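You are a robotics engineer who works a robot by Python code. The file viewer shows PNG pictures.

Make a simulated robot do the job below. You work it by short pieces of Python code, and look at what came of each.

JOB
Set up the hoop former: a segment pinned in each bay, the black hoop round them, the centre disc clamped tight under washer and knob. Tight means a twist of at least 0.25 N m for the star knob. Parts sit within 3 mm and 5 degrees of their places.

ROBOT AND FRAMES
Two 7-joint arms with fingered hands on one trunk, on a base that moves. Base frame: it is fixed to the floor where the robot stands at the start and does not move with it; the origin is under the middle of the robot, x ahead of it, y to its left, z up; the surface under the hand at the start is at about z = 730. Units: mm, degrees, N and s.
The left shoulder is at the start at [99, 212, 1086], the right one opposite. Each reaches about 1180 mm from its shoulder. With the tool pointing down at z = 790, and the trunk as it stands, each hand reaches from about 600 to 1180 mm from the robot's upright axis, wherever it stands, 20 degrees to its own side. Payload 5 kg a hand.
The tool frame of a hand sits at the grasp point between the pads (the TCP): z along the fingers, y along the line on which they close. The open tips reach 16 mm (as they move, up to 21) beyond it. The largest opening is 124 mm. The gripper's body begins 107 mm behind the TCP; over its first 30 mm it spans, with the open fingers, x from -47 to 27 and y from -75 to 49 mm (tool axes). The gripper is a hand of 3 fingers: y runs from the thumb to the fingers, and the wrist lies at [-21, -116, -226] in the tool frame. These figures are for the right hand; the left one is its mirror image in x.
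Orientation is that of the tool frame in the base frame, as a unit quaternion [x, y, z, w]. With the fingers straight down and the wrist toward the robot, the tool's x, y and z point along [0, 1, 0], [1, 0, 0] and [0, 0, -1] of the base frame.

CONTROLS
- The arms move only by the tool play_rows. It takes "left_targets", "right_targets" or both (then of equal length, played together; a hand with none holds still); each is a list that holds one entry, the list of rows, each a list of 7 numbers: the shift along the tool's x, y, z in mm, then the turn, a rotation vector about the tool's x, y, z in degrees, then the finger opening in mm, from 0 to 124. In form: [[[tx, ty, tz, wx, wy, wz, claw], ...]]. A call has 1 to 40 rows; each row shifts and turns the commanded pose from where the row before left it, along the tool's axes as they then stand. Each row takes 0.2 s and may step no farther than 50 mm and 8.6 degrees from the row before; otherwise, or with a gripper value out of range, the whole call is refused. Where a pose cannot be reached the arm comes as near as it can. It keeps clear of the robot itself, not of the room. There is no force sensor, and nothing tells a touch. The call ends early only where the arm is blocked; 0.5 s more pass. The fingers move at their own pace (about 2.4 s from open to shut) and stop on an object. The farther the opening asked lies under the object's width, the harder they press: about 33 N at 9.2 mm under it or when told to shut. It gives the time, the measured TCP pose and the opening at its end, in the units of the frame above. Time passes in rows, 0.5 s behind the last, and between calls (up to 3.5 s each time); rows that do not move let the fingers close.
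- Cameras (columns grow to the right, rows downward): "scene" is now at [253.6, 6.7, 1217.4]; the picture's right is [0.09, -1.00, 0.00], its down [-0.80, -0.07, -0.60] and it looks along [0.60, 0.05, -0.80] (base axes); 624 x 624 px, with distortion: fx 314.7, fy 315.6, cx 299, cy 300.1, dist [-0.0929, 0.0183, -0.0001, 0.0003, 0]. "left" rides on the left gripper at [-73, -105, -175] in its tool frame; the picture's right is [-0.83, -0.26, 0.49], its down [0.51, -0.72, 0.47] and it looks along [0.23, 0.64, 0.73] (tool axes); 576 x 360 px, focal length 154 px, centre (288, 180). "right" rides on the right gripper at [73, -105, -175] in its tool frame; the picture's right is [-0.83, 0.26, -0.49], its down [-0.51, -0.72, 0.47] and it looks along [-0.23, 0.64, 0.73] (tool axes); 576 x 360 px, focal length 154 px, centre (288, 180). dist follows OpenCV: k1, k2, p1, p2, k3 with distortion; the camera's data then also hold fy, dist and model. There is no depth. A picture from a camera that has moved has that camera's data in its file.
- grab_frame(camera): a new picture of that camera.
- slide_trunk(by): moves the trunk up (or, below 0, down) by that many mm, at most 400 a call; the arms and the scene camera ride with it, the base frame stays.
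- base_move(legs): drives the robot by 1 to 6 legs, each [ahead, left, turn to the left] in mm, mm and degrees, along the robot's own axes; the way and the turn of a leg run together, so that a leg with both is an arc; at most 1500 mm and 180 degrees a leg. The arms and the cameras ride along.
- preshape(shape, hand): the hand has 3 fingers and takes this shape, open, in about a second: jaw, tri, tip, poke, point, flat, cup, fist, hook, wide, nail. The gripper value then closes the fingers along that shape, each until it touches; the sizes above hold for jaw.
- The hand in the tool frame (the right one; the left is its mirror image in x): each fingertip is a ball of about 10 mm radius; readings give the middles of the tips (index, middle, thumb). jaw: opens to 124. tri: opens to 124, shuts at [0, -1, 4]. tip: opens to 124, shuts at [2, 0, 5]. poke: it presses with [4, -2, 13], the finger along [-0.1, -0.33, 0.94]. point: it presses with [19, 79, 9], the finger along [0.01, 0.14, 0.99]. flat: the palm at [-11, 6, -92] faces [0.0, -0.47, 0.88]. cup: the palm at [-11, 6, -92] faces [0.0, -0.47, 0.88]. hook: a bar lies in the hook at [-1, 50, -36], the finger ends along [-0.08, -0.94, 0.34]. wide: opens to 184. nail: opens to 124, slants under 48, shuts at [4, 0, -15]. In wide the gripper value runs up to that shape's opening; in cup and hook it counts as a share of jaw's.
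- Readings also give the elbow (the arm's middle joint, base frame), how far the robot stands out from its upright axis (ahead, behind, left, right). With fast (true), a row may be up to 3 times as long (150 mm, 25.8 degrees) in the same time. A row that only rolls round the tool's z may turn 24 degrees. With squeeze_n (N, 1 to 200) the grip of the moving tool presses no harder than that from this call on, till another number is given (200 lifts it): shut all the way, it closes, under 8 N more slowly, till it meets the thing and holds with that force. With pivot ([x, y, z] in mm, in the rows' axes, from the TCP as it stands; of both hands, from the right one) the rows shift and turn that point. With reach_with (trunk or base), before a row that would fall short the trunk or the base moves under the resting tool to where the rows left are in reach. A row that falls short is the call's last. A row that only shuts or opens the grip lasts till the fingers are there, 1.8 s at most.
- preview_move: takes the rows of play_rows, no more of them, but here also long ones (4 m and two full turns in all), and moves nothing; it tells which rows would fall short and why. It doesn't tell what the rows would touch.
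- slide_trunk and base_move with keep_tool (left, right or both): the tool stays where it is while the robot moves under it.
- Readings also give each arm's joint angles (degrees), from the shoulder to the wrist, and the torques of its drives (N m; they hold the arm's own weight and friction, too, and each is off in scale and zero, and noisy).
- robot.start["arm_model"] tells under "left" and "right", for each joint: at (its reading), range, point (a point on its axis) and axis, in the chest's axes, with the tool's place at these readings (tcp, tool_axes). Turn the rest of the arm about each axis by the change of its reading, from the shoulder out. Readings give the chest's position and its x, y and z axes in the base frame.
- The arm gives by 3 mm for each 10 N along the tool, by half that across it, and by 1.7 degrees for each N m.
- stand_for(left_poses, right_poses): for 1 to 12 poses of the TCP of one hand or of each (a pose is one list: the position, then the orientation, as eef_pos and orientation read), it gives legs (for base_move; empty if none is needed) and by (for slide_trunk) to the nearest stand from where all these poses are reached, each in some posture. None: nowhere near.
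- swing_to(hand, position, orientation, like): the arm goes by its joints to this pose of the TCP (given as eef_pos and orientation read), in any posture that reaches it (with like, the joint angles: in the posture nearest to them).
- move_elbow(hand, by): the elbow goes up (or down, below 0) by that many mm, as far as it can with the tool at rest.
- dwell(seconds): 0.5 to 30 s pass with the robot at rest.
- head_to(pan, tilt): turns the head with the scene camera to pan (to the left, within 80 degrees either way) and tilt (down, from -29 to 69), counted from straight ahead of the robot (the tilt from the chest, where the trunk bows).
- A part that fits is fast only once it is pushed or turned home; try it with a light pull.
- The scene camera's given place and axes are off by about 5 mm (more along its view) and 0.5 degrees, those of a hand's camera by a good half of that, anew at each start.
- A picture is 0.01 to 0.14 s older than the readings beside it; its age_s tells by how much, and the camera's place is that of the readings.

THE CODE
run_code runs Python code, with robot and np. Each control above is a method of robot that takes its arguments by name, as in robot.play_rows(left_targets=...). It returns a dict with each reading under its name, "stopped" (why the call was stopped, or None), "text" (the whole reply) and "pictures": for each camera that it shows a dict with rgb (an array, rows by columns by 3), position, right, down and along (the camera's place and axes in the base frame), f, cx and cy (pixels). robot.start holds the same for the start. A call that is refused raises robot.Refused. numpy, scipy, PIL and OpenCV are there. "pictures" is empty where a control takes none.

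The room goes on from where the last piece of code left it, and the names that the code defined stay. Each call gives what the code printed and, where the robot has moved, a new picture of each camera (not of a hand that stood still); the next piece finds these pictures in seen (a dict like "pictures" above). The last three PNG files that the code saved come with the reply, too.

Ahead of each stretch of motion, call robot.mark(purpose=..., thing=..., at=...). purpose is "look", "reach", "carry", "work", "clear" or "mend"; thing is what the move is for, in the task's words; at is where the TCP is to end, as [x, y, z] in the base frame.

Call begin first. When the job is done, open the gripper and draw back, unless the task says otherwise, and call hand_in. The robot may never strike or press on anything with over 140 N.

Request:
begin()

```text
The code runs in /workdir/runs/start0.
t: 0.0
left_eef_pos: [594.9, 593.9, 1026.7]
left_orientation: [0.707, 0.707, 0.0, 0.0]
left_width: 123.7
left_shape: jaw
left_fingertips: [[-9.3, 70.7, 4.2], [15.6, 71.1, 4.3], [-0.4, -72.6, 1.6]]
left_joint angles: [44.2, 72.5, 29.6, 111.2, 75.5, -95.1, 11.9]
left_joint torques: [16.75, 37.03, 13.61, 1.82, -0.01, 0.99, 0.1]
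left_elbow: [147.5, 674.0, 962.6]
right_eef_pos: [766.0, -47.5, 1081.6]
right_orientation: [0.707, 0.707, 0.001, 0.001]
right_width: 123.6
right_shape: jaw
right_fingertips: [[9.1, 71.3, 3.8], [-15.3, 72.2, 5.4], [0.4, -72.2, 1.7]]
right_joint angles: [127.5, 32.9, -63.8, 106.3, -117.3, 102.1, -116.5]
right_joint torques: [43.71, 3.45, 15.76, 0.15, -0.77, -1.07, 0.23]
right_elbow: [519.7, -442.3, 1113.0]
trunk travel left (down, up): [-275.0, 288.0]
robot x, y, heading: [-1.2, -4.0, -0.3]
stands out: [861.0, 297.0, 753.0, 533.0]
chest position: [82.7, -1.1, 1098.6]
chest axes: [[0.8074, 0.0, -0.59], [0.0, 1.0, 0.0], [0.59, 0.0, 0.8074]]
head pan, tilt: [5.0, 53.2]
at 0 s; pictures: scene, right, left
```

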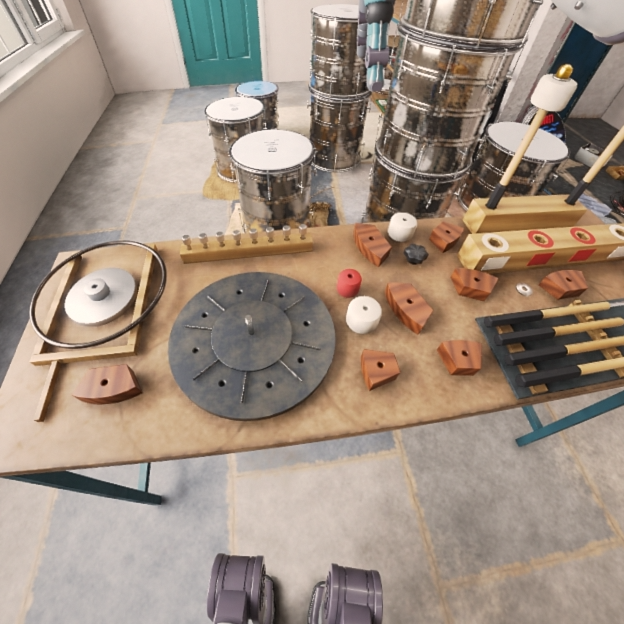

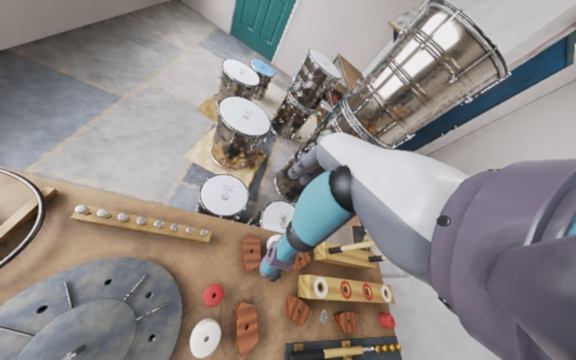

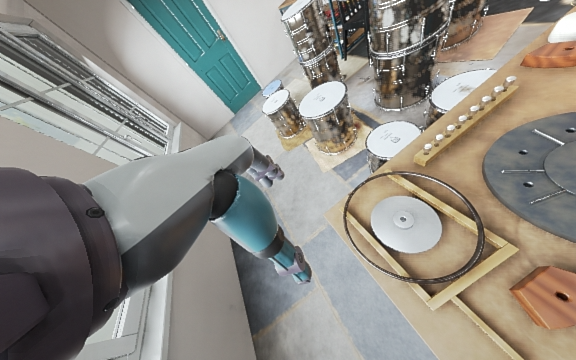

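```python
import numpy as np, cv2
from PIL import Image
s=robot.start
print(s.keys())
for k,v in s['pictures'].items():
    print(k,{a:(b if a!='rgb' else b.shape) for a,b in v.items()})
print(s['arm_model'])
def crop(p,x0,y0,x1,y1,sc,name):
    im=p['rgb'] if isinstance(p,dict) else p
    c=cv2.resize(im[y0:y1,x0:x1],None,fx=sc,fy=sc,interpolation=cv2.INTER_CUBIC)
    Image.fromarray(c).save(name)
P0=s['pictures']
crop(P0['scene'],0,200,340,450,4,'a.png')
crop(P0['scene'],320,190,624,420,4,'b.png')
```

```text
dict_keys(['stopped', 'text', 't', 'left_eef_pos', 'left_orientation', 'left_width', 'left_shape', 'left_fingertips', 'left_joint angles', 'left_joint torques', 'left_elbow', 'right_eef_pos', 'right_orientation', 'right_width', 'right_shape', 'right_fingertips', 'right_joint angles', 'right_joint torques', 'right_elbow', 'trunk travel left (down, up)', 'robot x, y, heading', 'stands out', 'chest position', 'chest axes', 'head pan, tilt', 'pictures', 'arm_model'])
scene {'position': array([ 253.6,    6.7, 1217.4]), 'right': array([ 0.0873, -0.9962,  0.    ]), 'down': array([-0.7975, -0.0699, -0.5992]), 'along': array([ 0.5969,  0.0523, -0.8006]), 'f': 314.7, 'cx': 299.0, 'cy': 300.1, 'fy': 315.6, 'dist': array([-0.0929,  0.0183, -0.0001,  0.0003,  0.    ]), 'model': 'radial', 'age_s': 0.039, 'rgb': (624, 624, 3)}
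right {'position': array([ 660.1,   25.1, 1257.6]), 'right': array([ 0.2622, -0.8291,  0.4938]), 'down': array([-0.7205, -0.5086, -0.4715]), 'along': array([ 0.6421, -0.2321, -0.7306]), 'f': 153.8, 'cx': 288.0, 'cy': 180.0, 'age_s': 0.027, 'rgb': (360, 576, 3)}
left {'position': array([ 489.9,  521.1, 1201.3]), 'right': array([-0.2615, -0.8299, -0.4929]), 'down': array([-0.7211,  0.5074, -0.4716]), 'along': array([ 0.6415,  0.2322, -0.7311]), 'f': 153.8, 'cx': 288.0, 'cy': 180.0, 'age_s': 0.029, 'rgb': (360, 576, 3)}
{'left': {'at': [44.24, 72.46, 29.61, 111.21, 75.55, -95.05, 11.95], 'range': [[-66.0, 170.0], [-23.0, 147.0], [-147.0, 147.0], [2.0, 144.0], [-164.0, 164.0], [-115.0, 115.0], [-172.0, 172.0]], 'point': [[20.0, 127.9, 0.0], [20.0, 211.7, 0.0], [50.2, 348.6, -31.0], [131.1, 673.2, -69.4], [170.0, 678.0, 71.1], [229.6, 616.1, 358.8], [282.2, 616.0, 342.9]], 'axis': [[0.0, -1.0, 0.0], [0.7164, 0.0, 0.6976], [-0.2102, -0.9535, 0.2159], [0.9323, -0.262, -0.2493], [-0.1983, 0.2062, -0.9582], [-0.0602, -0.9783, -0.198], [-0.957, 0.0002, 0.29]], 'slides': [False, False, False, False, False, False, False], 'tcp': [456.1, 594.7, 245.0], 'tool_axes': [[0.0002, 1.0, -0.0001], [0.8075, -0.0001, 0.5898], [0.5898, -0.0002, -0.8075]]}, 'right': {'at': [127.53, 32.87, -63.75, 106.28, -117.31, 102.13, -116.49], 'range': [[-66.0, 170.0], [-23.0, 147.0], [-147.0, 147.0], [2.0, 144.0], [-164.0, 164.0], [-115.0, 115.0], [-172.0, 172.0]], 'point': [[20.0, -128.0, 0.0], [20.0, -211.7, 0.0], [115.6, -289.6, 73.4], [342.8, -444.3, 268.0], [356.4, -331.8, 359.7], [333.9, -69.0, 503.2], [386.6, -69.0, 487.3]], 'axis': [[0.0, -1.0, 0.0], [0.6092, 0.0, -0.793], [0.666, -0.5428, 0.5117], [-0.7367, -0.3715, 0.565], [-0.0748, 0.8752, 0.4779], [-0.2591, 0.4458, -0.8568], [0.9572, -0.0003, -0.2896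]], 'slides': [False, False, False, False, False, False, False], 'tcp': [560.5, -47.7, 389.5], 'tool_axes': [[0.0002, 1.0, -0.0004], [0.8073, 0.0001, 0.5902], [0.5902, -0.0004, -0.8073]]}}
at 0 s; pictures: a.png, b.png
```

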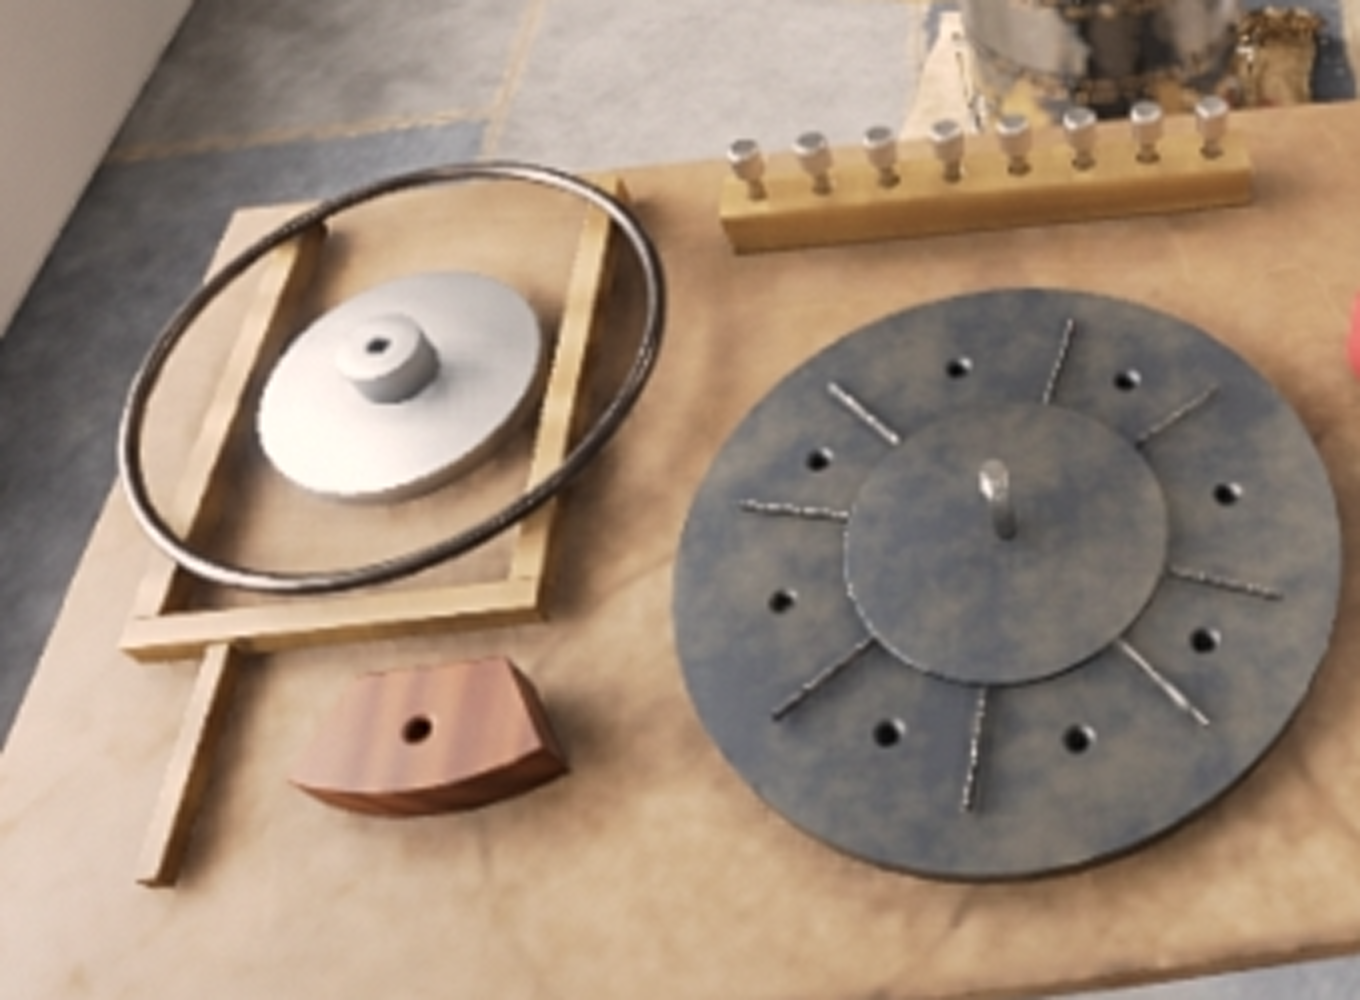

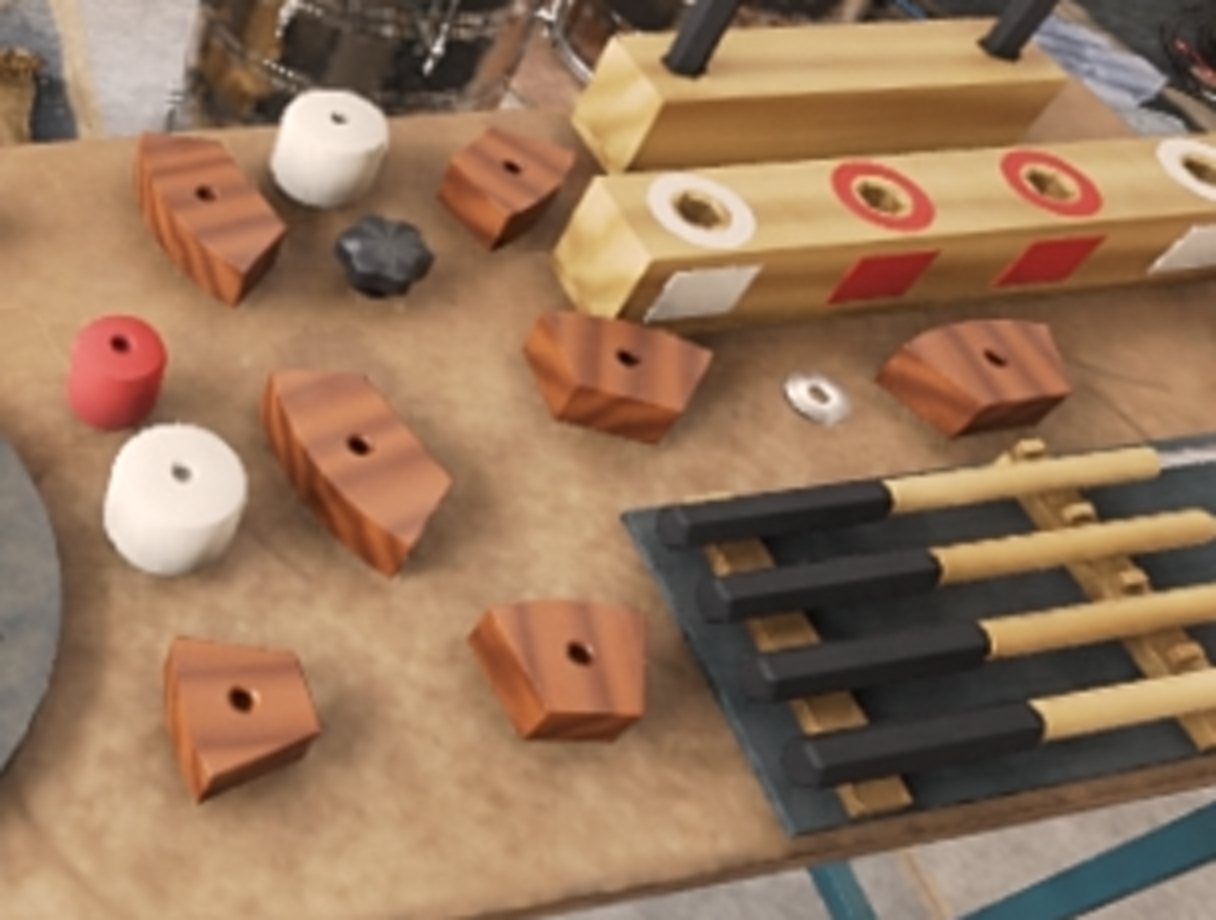

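```python
from scipy.spatial.transform import Rotation as Rot
from scipy.optimize import least_squares
def camK(p):
    return np.array([[p['f'],0,p['cx']],[0,p.get('fy',p['f']),p['cy']],[0,0,1.]])
def camR(p):
    R=np.array([p['right'],p['down'],p['along']],float)
    u,_,vt=np.linalg.svd(R); return u@vt
def proj(p,X):
    X=np.asarray(X,float); sh=X.shape[:-1]
    c=(X.reshape(-1,3)-p['position'])@camR(p).T
    x=c[:,0]/c[:,2]; y=c[:,1]/c[:,2]
    if p.get('dist') is not None:
        k1,k2,p1,p2,k3=p['dist']; r2=x*x+y*y
        d=1+k1*r2+k2*r2**2+k3*r2**3
        x,y=x*d+2*p1*x*y+p2*(r2+2*x*x), y*d+p1*(r2+2*y*y)+2*p2*x*y
    u=p['f']*x+p['cx']; v=p.get('fy',p['f'])*y+p['cy']
    u=np.where(c[:,2]>1,u,-1e4)
    return np.stack([u,v],-1).reshape(sh+(2,))
def ray(p,uv):
    uv=np.asarray(uv,float).reshape(-1,1,2)
    d=p.get('dist'); 
    n=cv2.undistortPointsIter(uv,camK(p),np.array(d,float) if d is not None else np.zeros(5),None,None,(3,50,1e-9)).reshape(-1,2)
    r=np.c_[n,np.ones(len(n))]@camR(p)
    return r/np.linalg.norm(r,axis=1,keepdims=True)
def onz(p,uv,z):
    r=ray(p,uv); t=(z-p['position'][2])/r[:,2]
    o=p['position']+r*t[:,None]
    return o[0] if np.ndim(uv)==1 else o
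def tri(obs):
    A=np.zeros((3,3));b=np.zeros(3)
    for p,uv in obs:
        r=ray(p,uv)[0];M=np.eye(3)-np.outer(r,r);A+=M;b+=M@p['position']
    X=np.linalg.solve(A,b)
    return X,[np.round(proj(p,X)-uv,1) for p,uv in obs]
def top(p,x0,x1,y0,y1,z,sc,name=None,grid=50):
    # rows: x from x1 down to x0; cols: y from y1 to y0
    xs=x1-np.arange(int((x1-x0)*sc))/sc; ys=y1-np.arange(int((y1-y0)*sc))/sc
    X=np.stack(list(np.meshgrid(xs,ys,indexing='ij'))+[np.full((len(xs),len(ys)),z)],-1)
    uv=proj(p,X).astype(np.float32)
    im=cv2.remap(p['rgb'],uv[...,0],uv[...,1],cv2.INTER_CUBIC)
    if grid:
        for x in np.arange(np.ceil(x0/grid)*grid,x1,grid):
            r=int(round((x1-x)*sc)); cv2.putText(im,str(int(x)),(2,r),0,0.45,(255,255,0),1)
            for y in np.arange(np.ceil(y0/grid)*grid,y1,grid):
                c=int(round((y1-y)*sc)); cv2.drawMarker(im,(c,r),(0,255,255),cv2.MARKER_CROSS,7,1)
        for y in np.arange(np.ceil(y0/grid)*grid,y1,grid):
            c=int(round((y1-y)*sc)); cv2.putText(im,str(int(y)),(c,12),0,0.45,(255,255,0),1)
    if name: Image.fromarray(im).save(name)
    return im
top(P0['scene'],380,900,-620,620,730,1.3,'a.png')
crop(P0['right'],0,160,420,360,3.5,'b.png')
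crop(P0['left'],320,30,576,360,4,'c.png')
```

```text
at 0 s; pictures: a.png, b.png, c.png
```

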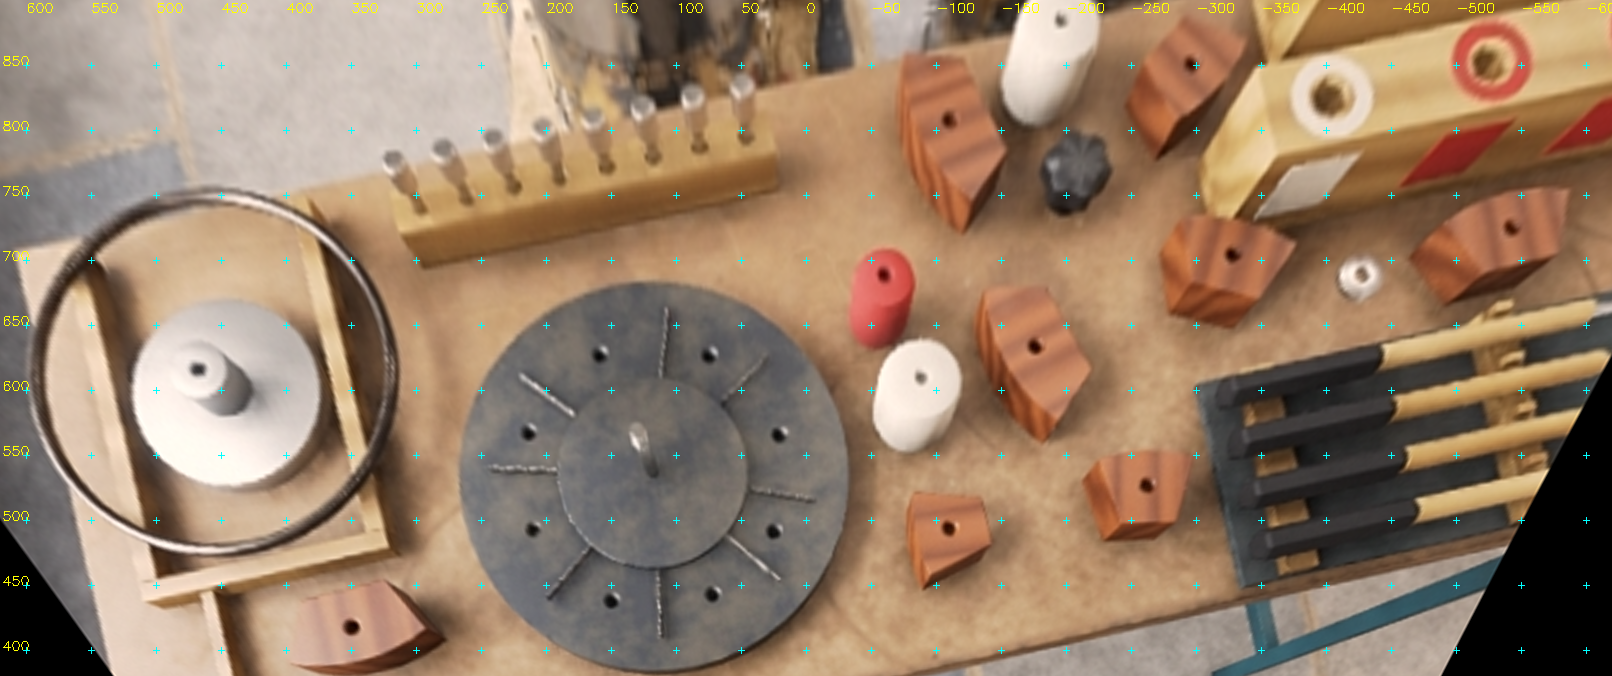

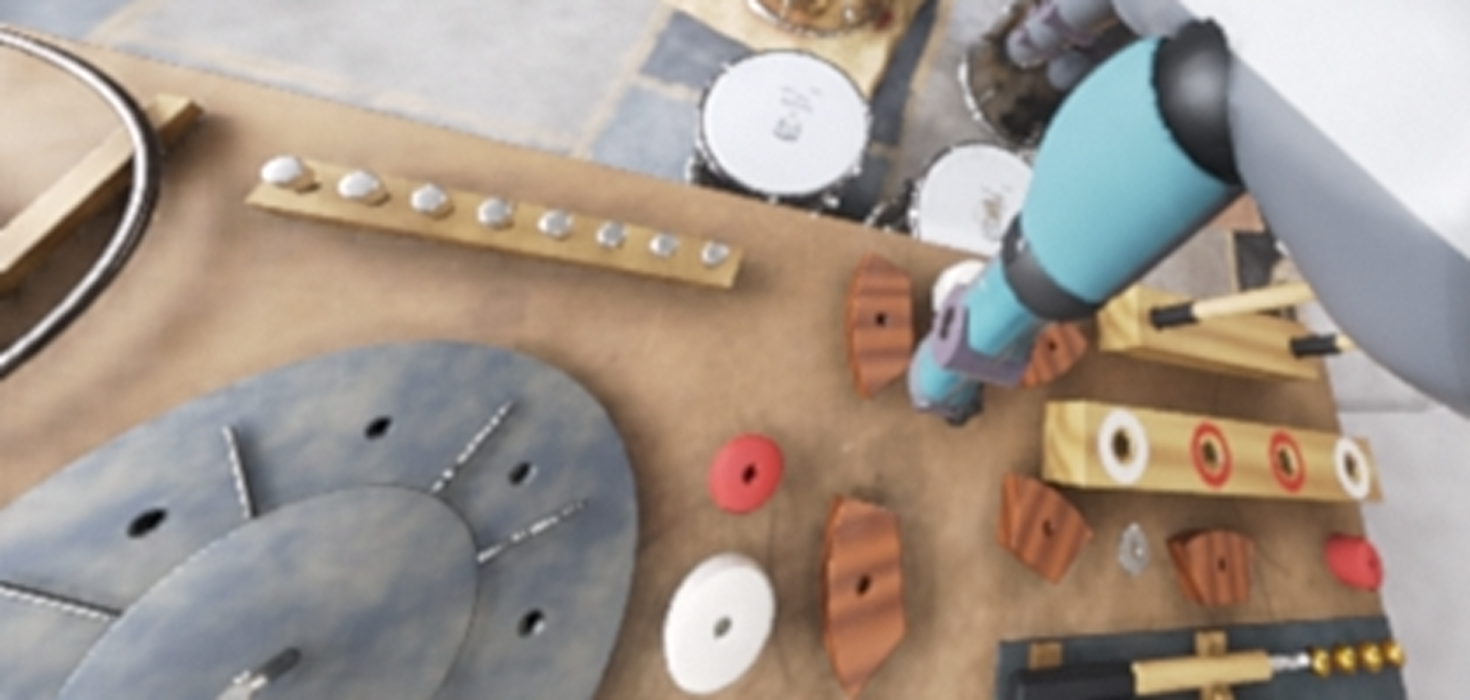

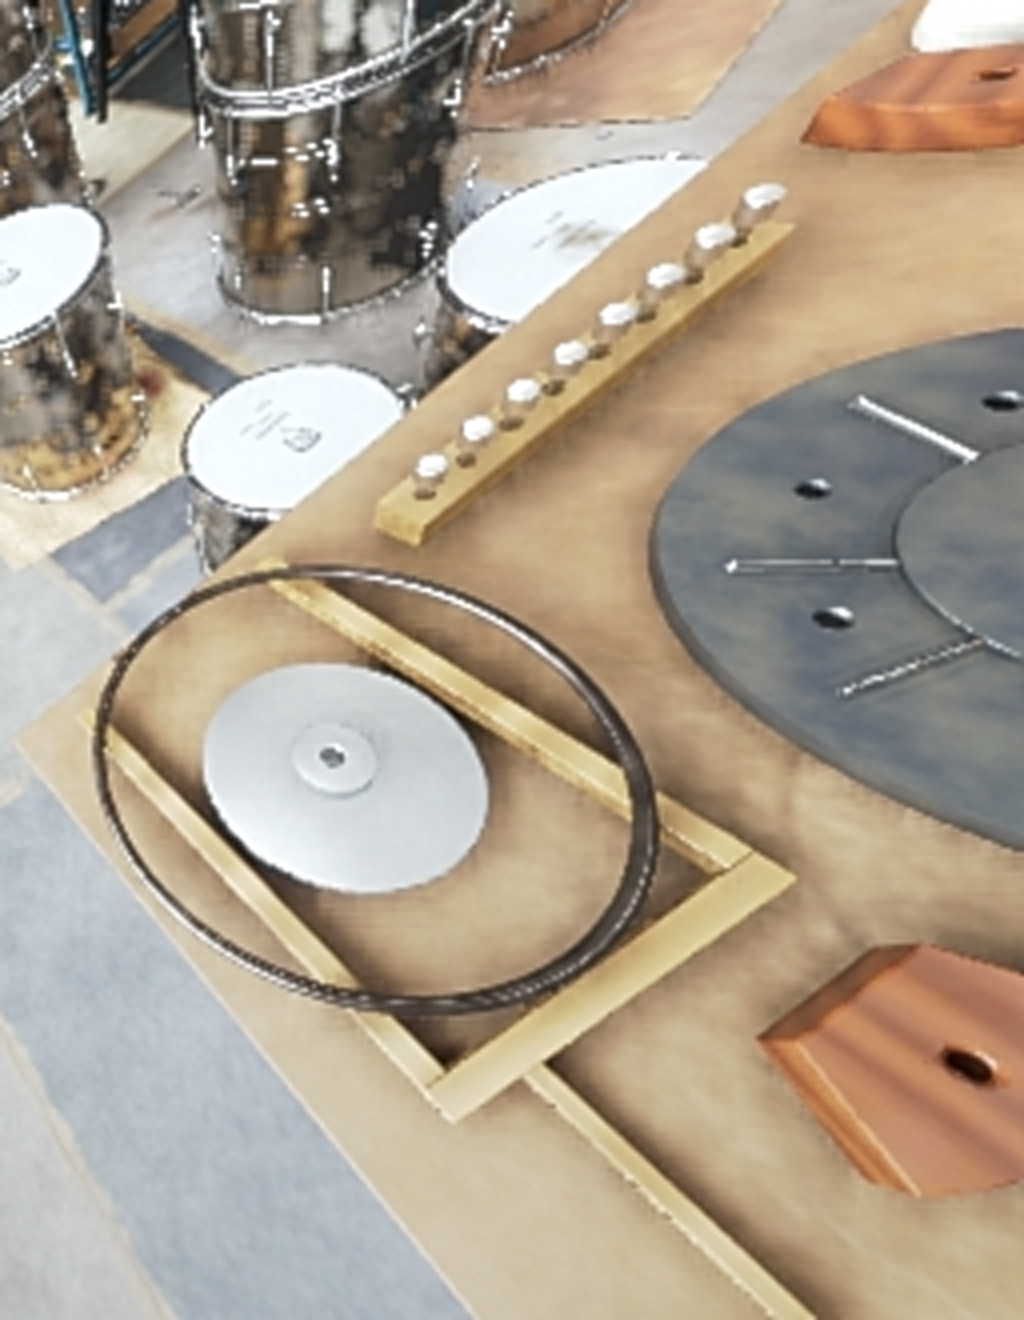

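```python
def uc(x0,y0,sc): return lambda x,y: np.array([(x+.5)/sc-.5+x0,(y+.5)/sc-.5+y0])
SA=uc(0,200,4);SB=uc(320,190,4);RB=uc(0,160,3.5);LC=uc(320,30,4)
S,Rr,L=P0['scene'],P0['right'],P0['left']
np.set_printoptions(precision=1,suppress=True,linewidth=160)
T={'h1':[(S,SA(819,459)),(Rr,RB(147,521)),(L,LC(813,488))],
'h2':[(S,SA(958,367)),(Rr,RB(377,427)),(L,LC(1002,400))],
'h3':[(S,SA(1127,379)),(Rr,RB(521,472))],
'h4':[(S,SA(1226,492)),(Rr,RB(531,623))],
'h0':[(S,SA(781,600)),(L,LC(832,617))],
'sA':[(S,SB(205,193)),(Rr,RB(881,319)),(L,LC(995,74))],
'sB':[(S,SB(359,444)),(Rr,RB(864,585))],
'sC':[(S,SB(627,357)),(Rr,RB(1047,527))],
'sD':[(S,SB(994,357)),(Rr,RB(1221,565))],
'sE':[(S,SB(512,167)),(Rr,RB(1053,348))],
'sL':[(S,SA(417,729)),(L,LC(968,1066))],
'washer':[(S,SB(817,398)),(Rr,RB(1133,549))],
'pin0':[(S,SA(744,149)),(Rr,RB(283,170)),(L,LC(431,464))],
'pin3':[(S,SA(945,129)),(Rr,RB(492,210)),(L,LC(570,351))],
'pin7':[(S,SA(1212,105)),(Rr,RB(713,253)),(L,LC(766,194))],
'pin0b':[(S,SA(757,193)),(L,LC(426,492))],
'disc':[(S,SA(378,345)),(L,LC(332,757))],
'studb':[(S,SA(1005,530)),(Rr,RB(290,657))],
'corner':[(S,SA(234,211)),(L,LC(17,739))],
'frame':[(S,SA(122,645)),(L,LC(453,1120))],
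'red':[(S,SB(119,343)),(Rr,RB(749,473))],
'white':[(S,SB(181,472)),(Rr,RB(722,627))],
}
for k,o in T.items(): print(k,*tri(o))
```

```text
h1 [570.6 193.5 777. ] [array([  4.9, -15.4]), array([ 4.5, -4.4]), array([12.5, 15.3])]
h2 [601.7 136.9 791. ] [array([ 3.8, -8.9]), array([-7. , 12.1]), array([-14.4,   5.7])]
h3 [615.9  72.2 745.6] [array([-0.1, -0. ]), array([0.1, 0. ])]
h4 [557.8  20.2 744.1] [array([0.2, 0. ]), array([-0.2, -0. ])]
h0 [528.2 207.6 726.5] [array([  7.4, -15.9]), array([ 9.4, 15.3])]
sA [ 775.9 -102.3  757. ] [array([-0.6,  0.5]), array([0.2, 0.4]), array([-0.6, -0.5])]
sB [ 615.5 -165.8  753.9] [array([-0.8,  0.1]), array([0.6, 0.2])]
sC [ 683.4 -310.2  752.1] [array([-1.1,  0.3]), array([0.7, 0.3])]
sD [ 704.3 -515.2  750.4] [array([-1.4,  0.5]), array([0.8, 0.3])]
sE [ 817.7 -278.   756.3] [array([-0.7,  0.2]), array([0.4, 0.1])]
sL [407.4 328.1 761.2] [array([-0.,  0.]), array([-0. , -0.1])]
washer [ 692.7 -430.5  721.4] [array([-1.2,  0.3]), array([0.7, 0.3])]
pin0 [709.1 276.8 789.6] [array([0.4, 1. ]), array([-1. , -0.2]), array([-0.2, -0.7])]
pin3 [731.4 177.8 790.5] [array([-0.1,  0.7]), array([-0.3,  0.2]), array([-0.4, -0.7])]
pin7 [761.4  45.  790. ] [array([-0.6,  0.7]), array([0.2, 0.6]), array([-0.7, -0.8])]
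pin0b [706.2 277.7 763.1] [array([-0.2,  0.5]), array([-0.1, -0.4])]
disc [584.6 429.3 770.9] [array([-0.4,  0.6]), array([-0.1, -0.6])]
studb [527.9 113.2 746.9] [array([0.9, 0.1]), array([-1.2, -0.1])]
corner [693.4 594.1 742.1] [array([-0.3,  0.4]), array([-0. , -0.3])]
frame [430.4 486.5 751.6] [array([-0.3,  0.2]), array([-0.1, -0.4])]
red [651.9 -53.1 771.7] [array([-0.3,  0. ]), array([0.3, 0.1])]
white [580.6 -79.4 770.2] [array([-0.5,  0. ]), array([0.4, 0.1])]
at 0 s; pictures: none, as the robot has not moved
```

```python
top(S,360,700,-50,290,745,3.5,'a.png')
top(S,440,870,-580,-30,758,2.6,'b.png')
top(S,340,480,240,420,758,5,'c.png')
```

```text
at 0 s; pictures: a.png, b.png, c.png
```

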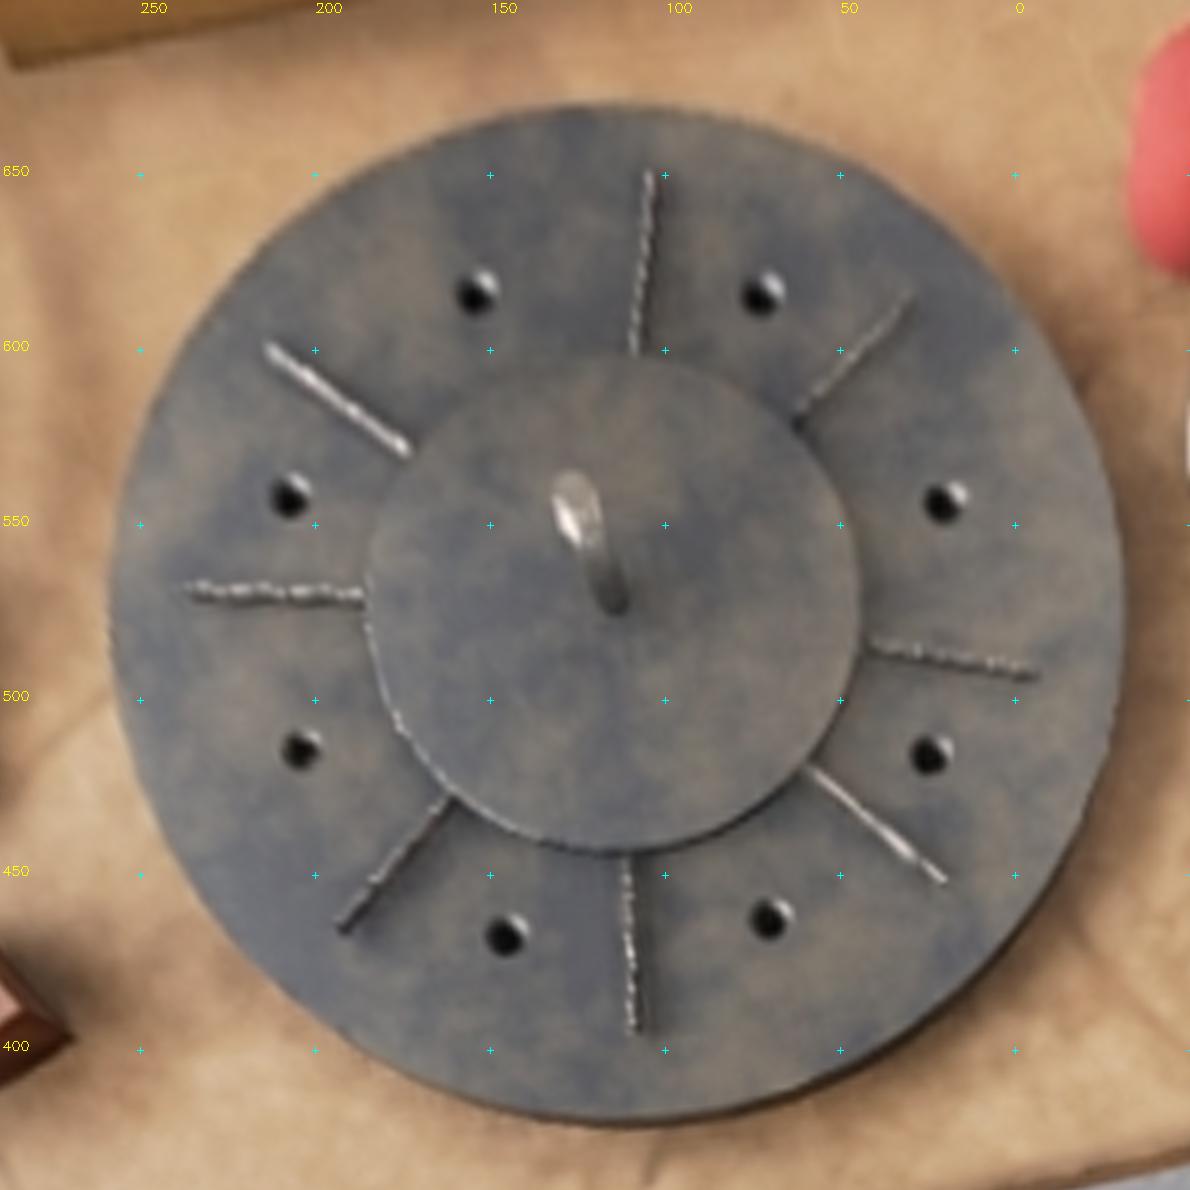

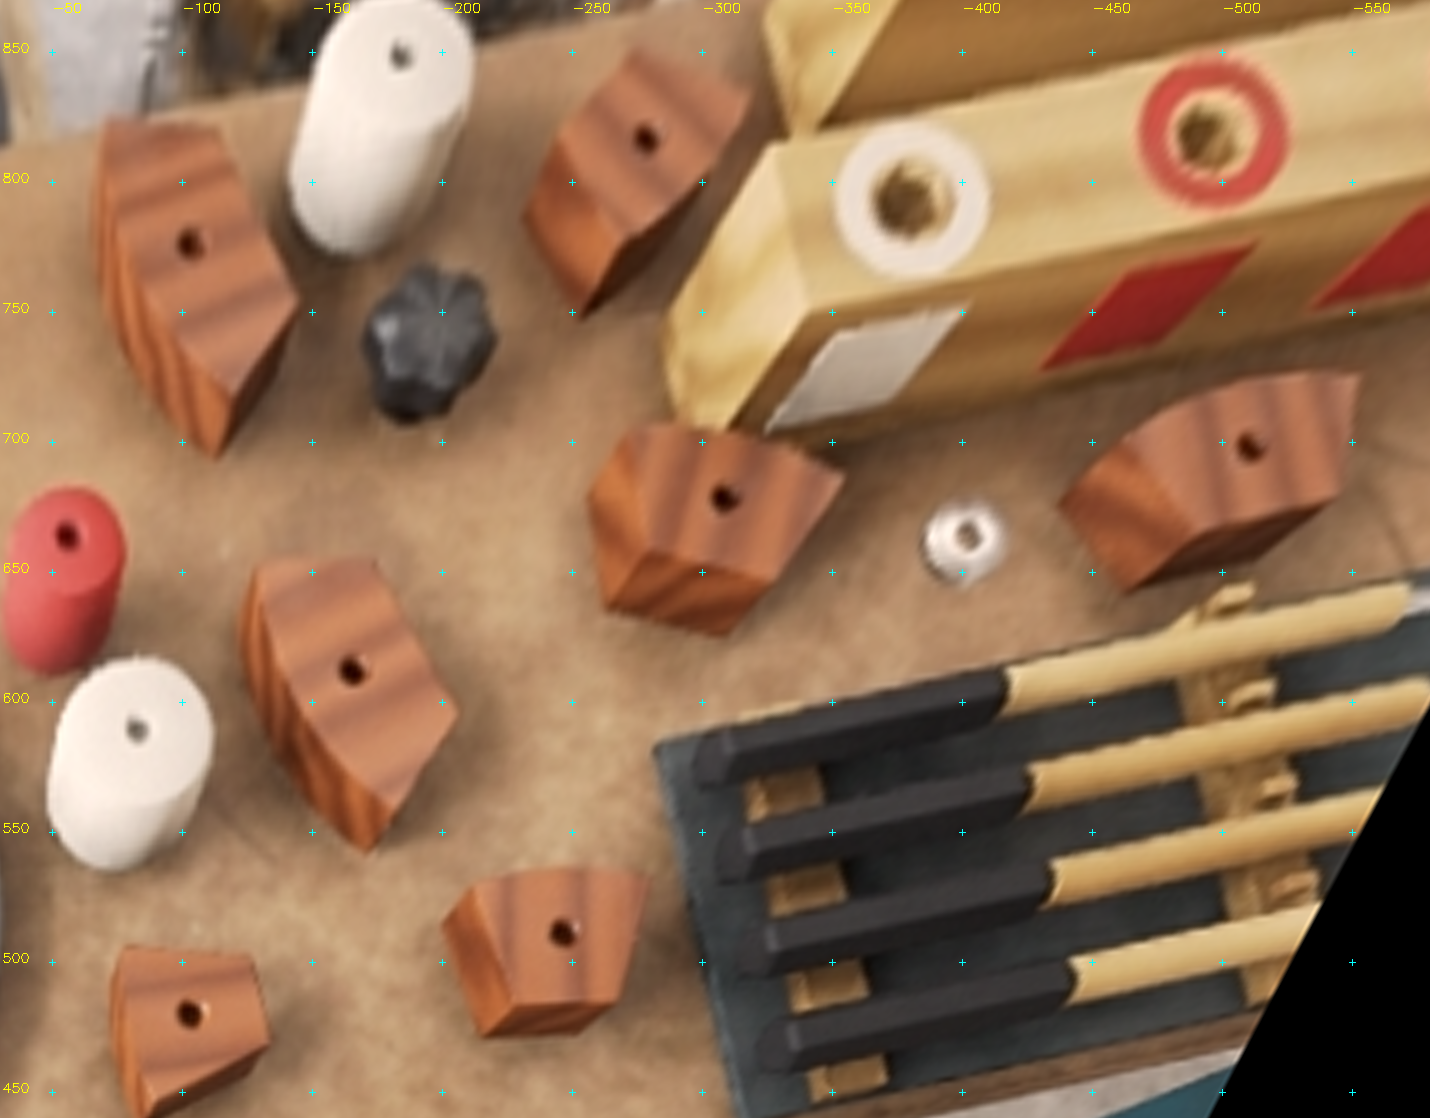

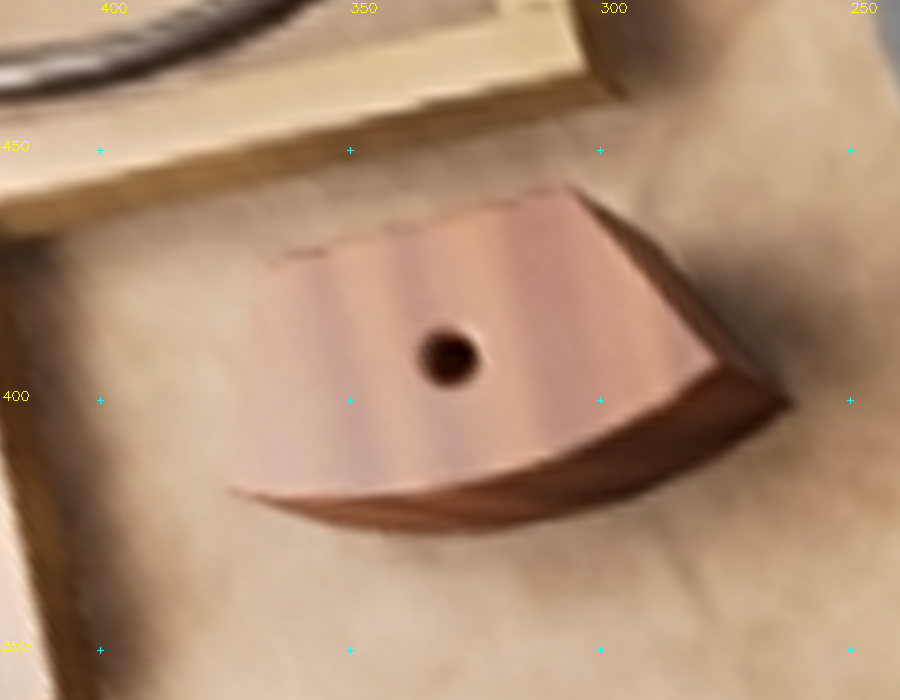

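```python
AM=robot.start['arm_model']
def rotm(a,t):
    a=np.asarray(a,float);a=a/np.linalg.norm(a)
    K=np.array([[0,-a[2],a[1]],[a[2],0,-a[0]],[-a[1],a[0],0]])
    return np.eye(3)+np.sin(t)*K+(1-np.cos(t))*K@K
def fk(h,q,full=False):
    m=AM[h];R=np.eye(3);t=np.zeros(3);ax=[];pt=[]
    for i in range(7):
        a=np.array(m['axis'][i]);p=np.array(m['point'][i])
        ax.append(R@a);pt.append(R@p+t)
        Ri=rotm(a,np.radians(q[i]-m['at'][i]))
        t=t+R@(p-Ri@p);R=R@Ri
    P=R@np.array(m['tcp'])+t; Rt=R@np.array(m['tool_axes']).T
    return (P,Rt,np.array(ax),np.array(pt)) if full else (P,Rt)
def Rdown(psi):
    c,s=np.cos(np.radians(psi)),np.sin(np.radians(psi))
    return np.array([[-s,c,0],[c,s,0],[0,0,-1.]]).T
st=robot.start
CH=(np.array(st['chest position']),np.array(st['chest axes']).T)
def ik(h,P,R,q0,ch=None,it=60,marg=3):
    ch=ch or CH
    Pc=ch[1].T@(np.asarray(P)-ch[0]);Rc=ch[1].T@R
    rg=np.array(AM[h]['range']);lo=rg[:,0]+marg;hi=rg[:,1]-marg
    q=np.array(q0,float)
    for k in range(it):
        p,r,ax,pt=fk(h,q,True)
        e=np.r_[Pc-p,300*Rot.from_matrix(Rc@r.T).as_rotvec()]
        if np.linalg.norm(e)<0.3: return q,0
        J=np.vstack([np.cross(ax,p-pt).T,300*ax.T])
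        n=np.linalg.norm(e); e2=e*min(1,120/n)
        w=np.ones(7)
        for _ in range(2):
            Jw=J*w;dq=np.degrees(w*(Jw.T@np.linalg.solve(Jw@Jw.T+100*np.eye(6),e2)))
            w=np.where(((q+dq)>hi)|((q+dq)<lo),0.05,w)
        q=np.clip(q+dq,lo,hi)
    return q,n
for h in ['left','right']:
    P,R,ax,pt=fk(h,AM[h]['at'],True);print(CH[1]@P+CH[0],CH[1]@R); print((pt@CH[1].T+CH[0]))
def quat(R): return Rot.from_matrix(R).as_quat()
def pose(P,psi): return [float(x) for x in list(P)+list(quat(Rdown(psi)))]
C0=np.array([526,114.])
def bay(a,z=765): return np.r_[C0+96*np.array([np.cos(np.radians(a)),np.sin(np.radians(a))]),z]
jobs={'A':[([776,-102,750],115),(bay(24.3),24.3)],'B':[([612,-165,750],-62),(bay(-71),109)],'F':[([480,-103,750],-79.5),(bay(-114),66)],
'G':[([511,-246,750],1),(bay(70),70)],'C':[([679,-308,750],-13),(bay(161),161)],'C2':[([679,-308,750],167),(bay(161),-19)],'D':[([698,-510,750],17),(bay(-154),-154)],'D2':[([698,-510,750],197),(bay(-154),26)],'E':[([817,-278,750],53),(bay(-24),156)],'E2':[([817,-278,750],-127),(bay(-24),-24)]}
for k,j in jobs.items():
    r=robot.stand_for(right_poses=[pose(*x) for x in j]); print(k,r['text'])
```

```text
[ 595.5  593.6 1027.3] [[ 0.  1. -0.]
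 [ 1. -0. -0.]
 [-0. -0. -1.]]
[[  98.8  126.8 1086.8]
 [  98.8  210.6 1086.8]
 [ 104.9  347.5 1044. ]
 [ 147.6  672.1  965.2]
 [ 261.9  676.9 1055.7]
 [ 479.8  615.  1252.8]
 [ 512.9  614.9 1209. ]]
[ 765.1  -48.8 1082.4] [[-0.  1.  0.]
 [ 1.  0. -0.]
 [-0.  0. -1.]]
[[  98.8 -129.1 1086.8]
 [  98.8 -212.8 1086.8]
 [ 219.3 -290.7 1089.7]
 [ 517.6 -445.4 1112.7]
 [ 582.7 -332.9 1178.7]
 [ 649.2  -70.1 1307.9]
 [ 682.3  -70.1 1264. ]]
A legs: []
by: -100.0
B legs: []
by: 0.0
F legs: []
by: 0.0
G legs: []
by: 100.0
C legs: []
by: 0.0
C2 legs: []
by: 0.0
D legs: []
by: 0.0
D2 legs: [[0.0, -75.0, 0.0]]
by: 0.0
E legs: []
by: 0.0
E2 legs: [[75.0, 0.0, 0.0]]
by: 0.0
at 0 s; pictures: scene
```

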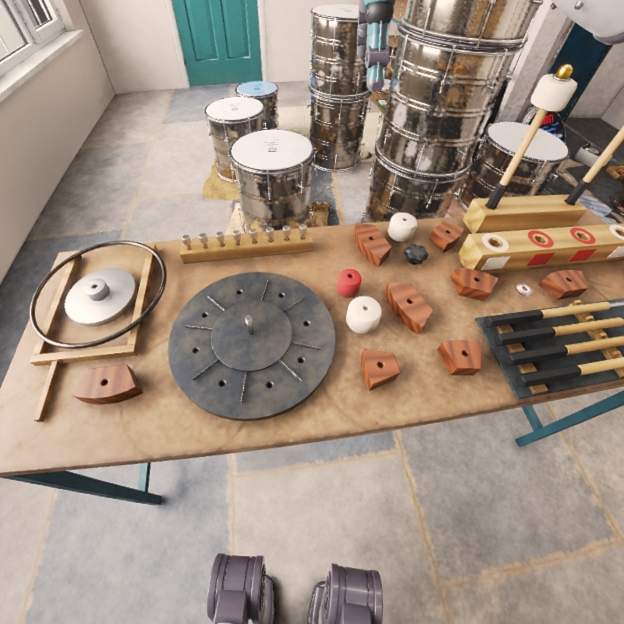

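```python
ST=dict(robot.start)
def cur(h):
    return np.array(ST[h+'_eef_pos'],float),Rot.from_quat(ST[h+'_orientation']).as_matrix()
def psi_of(R): return np.degrees(np.arctan2(R[1,1],R[0,1]))
def rows_from(P,R,seq):
    rows=[]
    for (Pn,Rn,g) in seq:
        rows.append([float(x) for x in list(R.T@(Pn-P))+list(np.degrees(Rot.from_matrix(R.T@Rn).as_rotvec()))+[g]])
        P,R=np.asarray(Pn,float),Rn
    return rows
def prev(h,wps,psi0=None,shift=(0,0,0)):
    P,R=cur(h);ps=psi_of(R) if psi0 is None else psi0;seq=[];Pp=P
    for (Pn,pn) in wps:
        Pn=np.array(Pn,float)+shift;n=int(max(1,np.ceil(abs(pn-ps)/90)))
        for i in range(1,n+1): seq.append((Pp+(Pn-Pp)*i/n,Rdown(ps+(pn-ps)*i/n),100))
        Pp,ps=Pn,pn
    r=robot.preview_move(**{h+'_targets':[rows_from(P,R,seq)]})
    return r
def up(P,d): return np.array(P,float)+[0,0,d]
for k,j in jobs.items():
    (a,pa),(b,pb)=j
    r=prev('right',[(up(a,100),pa),(a,pa),(up(a,100),pa),(up(b,100),pb),(b,pb)])
    print(k,r['text'],'\n')
print(r.keys())
```

```text
A right hand would fall short: row 1, 2, 3, 4, 5 (row 1: joint 7 at its end (1 is at the shoulder); short by 12.0 mm and 6.0 degrees; another posture of the arm reaches the last pose; with reach_with the robot looks for a place from which the rows are in reach)
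right fingertips at the last pose, as now bent (base frame): [[673.0, 191.0, 761.0], [684.0, 168.0, 760.0], [546.0, 124.0, 764.0]] 

B right hand would fall short: row 5, 6 (row 5: joint 7 at its end (1 is at the shoulder); short by 40.0 mm and 36.0 degrees; another posture of the arm reaches the last pose; with reach_with the robot looks for a place from which the rows are in reach)
right fingertips at the last pose, as now bent (base frame): [[524.0, 87.0, 762.0], [547.0, 96.0, 761.0], [579.0, -45.0, 764.0]] 

F right hand would fall short: row 4, 5, 6 (row 4: joint 4 at its end (1 is at the shoulder); short by 34.0 mm and 40.0 degrees; another posture of the arm reaches the last pose; with reach_with the robot looks for a place from which the rows are in reach)
right fingertips at the last pose, as now bent (base frame): [[506.0, 94.0, 762.0], [529.0, 85.0, 761.0], [456.0, -40.0, 764.0]] 

G right hand would fall short: row 1, 2, 3, 4 (row 1: joint 4 at its end (1 is at the shoulder); short by 87.0 mm and 0.0 degrees; another posture of the arm reaches the last pose; with reach_with the robot looks for a place from which the rows are in reach)
right fingertips at the last pose, as now bent (base frame): [[573.0, 274.0, 762.0], [597.0, 266.0, 761.0], [532.0, 136.0, 764.0]] 

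C right hand would fall short: row 4, 5, 6 (row 4: joint 7 at its end (1 is at the shoulder); short by 34.0 mm and 11.0 degrees; another posture of the arm reaches the last pose; with reach_with the robot looks for a place from which the rows are in reach)
right fingertips at the last pose, as now bent (base frame): [[363.0, 160.0, 762.0], [371.0, 183.0, 761.0], [502.0, 121.0, 764.0]] 

C2 right hand would fall short: row 1, 2, 3, 4, 5, 6, 7 (row 1: joint 7 at its end (1 is at the shoulder); short by 72.0 mm and 34.0 degrees; another posture of the arm reaches the last pose; with reach_with the robot looks for a place from which the rows are in reach)
right fingertips at the last pose, as now bent (base frame): [[504.0, 130.0, 762.0], [496.0, 106.0, 761.0], [365.0, 168.0, 764.0]] 

D right hand would fall short: row 1, 2, 3 (row 1: joint 7 at its end (1 is at the shoulder); short by 15.0 mm and 1.0 degrees; another posture of the arm reaches the last pose; with reach_with the robot looks for a place from which the rows are in reach)
right fingertips at the last pose, as now bent (base frame): [[378.0, 32.0, 762.0], [366.0, 54.0, 761.0], [503.0, 103.0, 764.0]] 

D2 right hand would fall short: row 1, 2, 3, 4, 5, 6, 7, 8 (row 1: joint 7 at its end (1 is at the shoulder); short by 51.0 mm and 19.0 degrees; the last pose is in reach with the trunk moved by 50.0 mm; with reach_with the robot looks for a place from which the rows are in reach)
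right fingertips at the last pose, as now bent (base frame): [[498.0, 111.0, 762.0], [510.0, 89.0, 761.0], [373.0, 40.0, 764.0]] 

E right hand would fall short: row 1, 2, 3, 4, 5, 6 (row 1: joint 7 at its end (1 is at the shoulder); short by 91.0 mm and 15.0 degrees; another posture of the arm reaches the last pose; with reach_with the robot looks for a place from which the rows are in reach)
right fingertips at the last pose, as now bent (base frame): [[543.0, 95.0, 762.0], [553.0, 119.0, 761.0], [678.0, 45.0, 763.0]] 

E2 every row is in reach
right fingertips at the last pose, as now bent (base frame): [[681.0, 54.0, 761.0], [671.0, 31.0, 760.0], [546.0, 104.0, 764.0]] 

dict_keys(['stopped', 'text', 'every row is in reach', 'right fingertips at the last pose, as now bent (base frame)', 'pictures'])
at 0 s; pictures: scene
```

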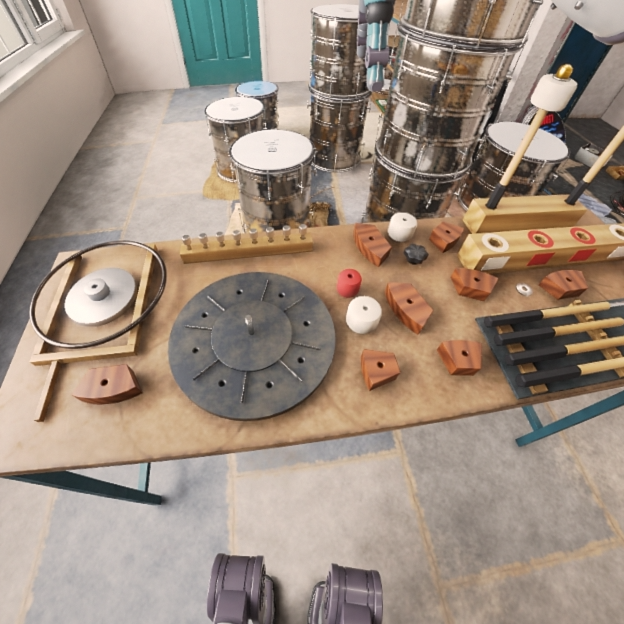

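```python
np.set_printoptions(precision=3)
Z={}
for h in ['left','right']:
    P,R,ax,pt=fk(h,np.zeros(7),True);Z[h]=(P,R,ax,pt);print(h,P,R,ax,pt,sep='\n')
np.set_printoptions(precision=1)
```

```text
left
[  -23.427   190.465 -1169.77 ]
[[ 0.     0.799 -0.602]
 [ 1.    -0.     0.   ]
 [ 0.    -0.602 -0.799]]
[[ 0. -1.  0.]
 [ 1.  0. -0.]
 [ 0. -0.  1.]
 [-0. -1. -0.]
 [ 0.  0.  1.]
 [-0. -1. -0.]
 [ 0. -0.  1.]]
[[  20.     127.9      0.   ]
 [  20.     211.7      0.   ]
 [  20.005  211.691 -143.578]
 [  55.871  211.744 -478.389]
 [  19.866  211.767 -619.74 ]
 [  19.799  211.781 -919.998]
 [  19.851  211.705 -974.949]]
right
[  -23.254  -190.282 -1169.726]
[[-0.     0.799 -0.602]
 [ 1.     0.     0.   ]
 [ 0.    -0.602 -0.799]]
[[ 0. -1.  0.]
 [-1.  0. -0.]
 [ 0. -0. -1.]
 [-0. -1. -0.]
 [ 0.  0. -1.]
 [ 0. -1. -0.]
 [ 0.  0. -1.]]
[[  20.    -128.       0.   ]
 [  20.    -211.7      0.   ]
 [  19.972 -211.714 -143.511]
 [  55.926 -211.74  -478.367]
 [  19.979 -211.73  -619.639]
 [  19.97  -211.721 -919.909]
 [  19.949 -211.682 -974.956]]
at 0 s; pictures: none, as the robot has not moved
```

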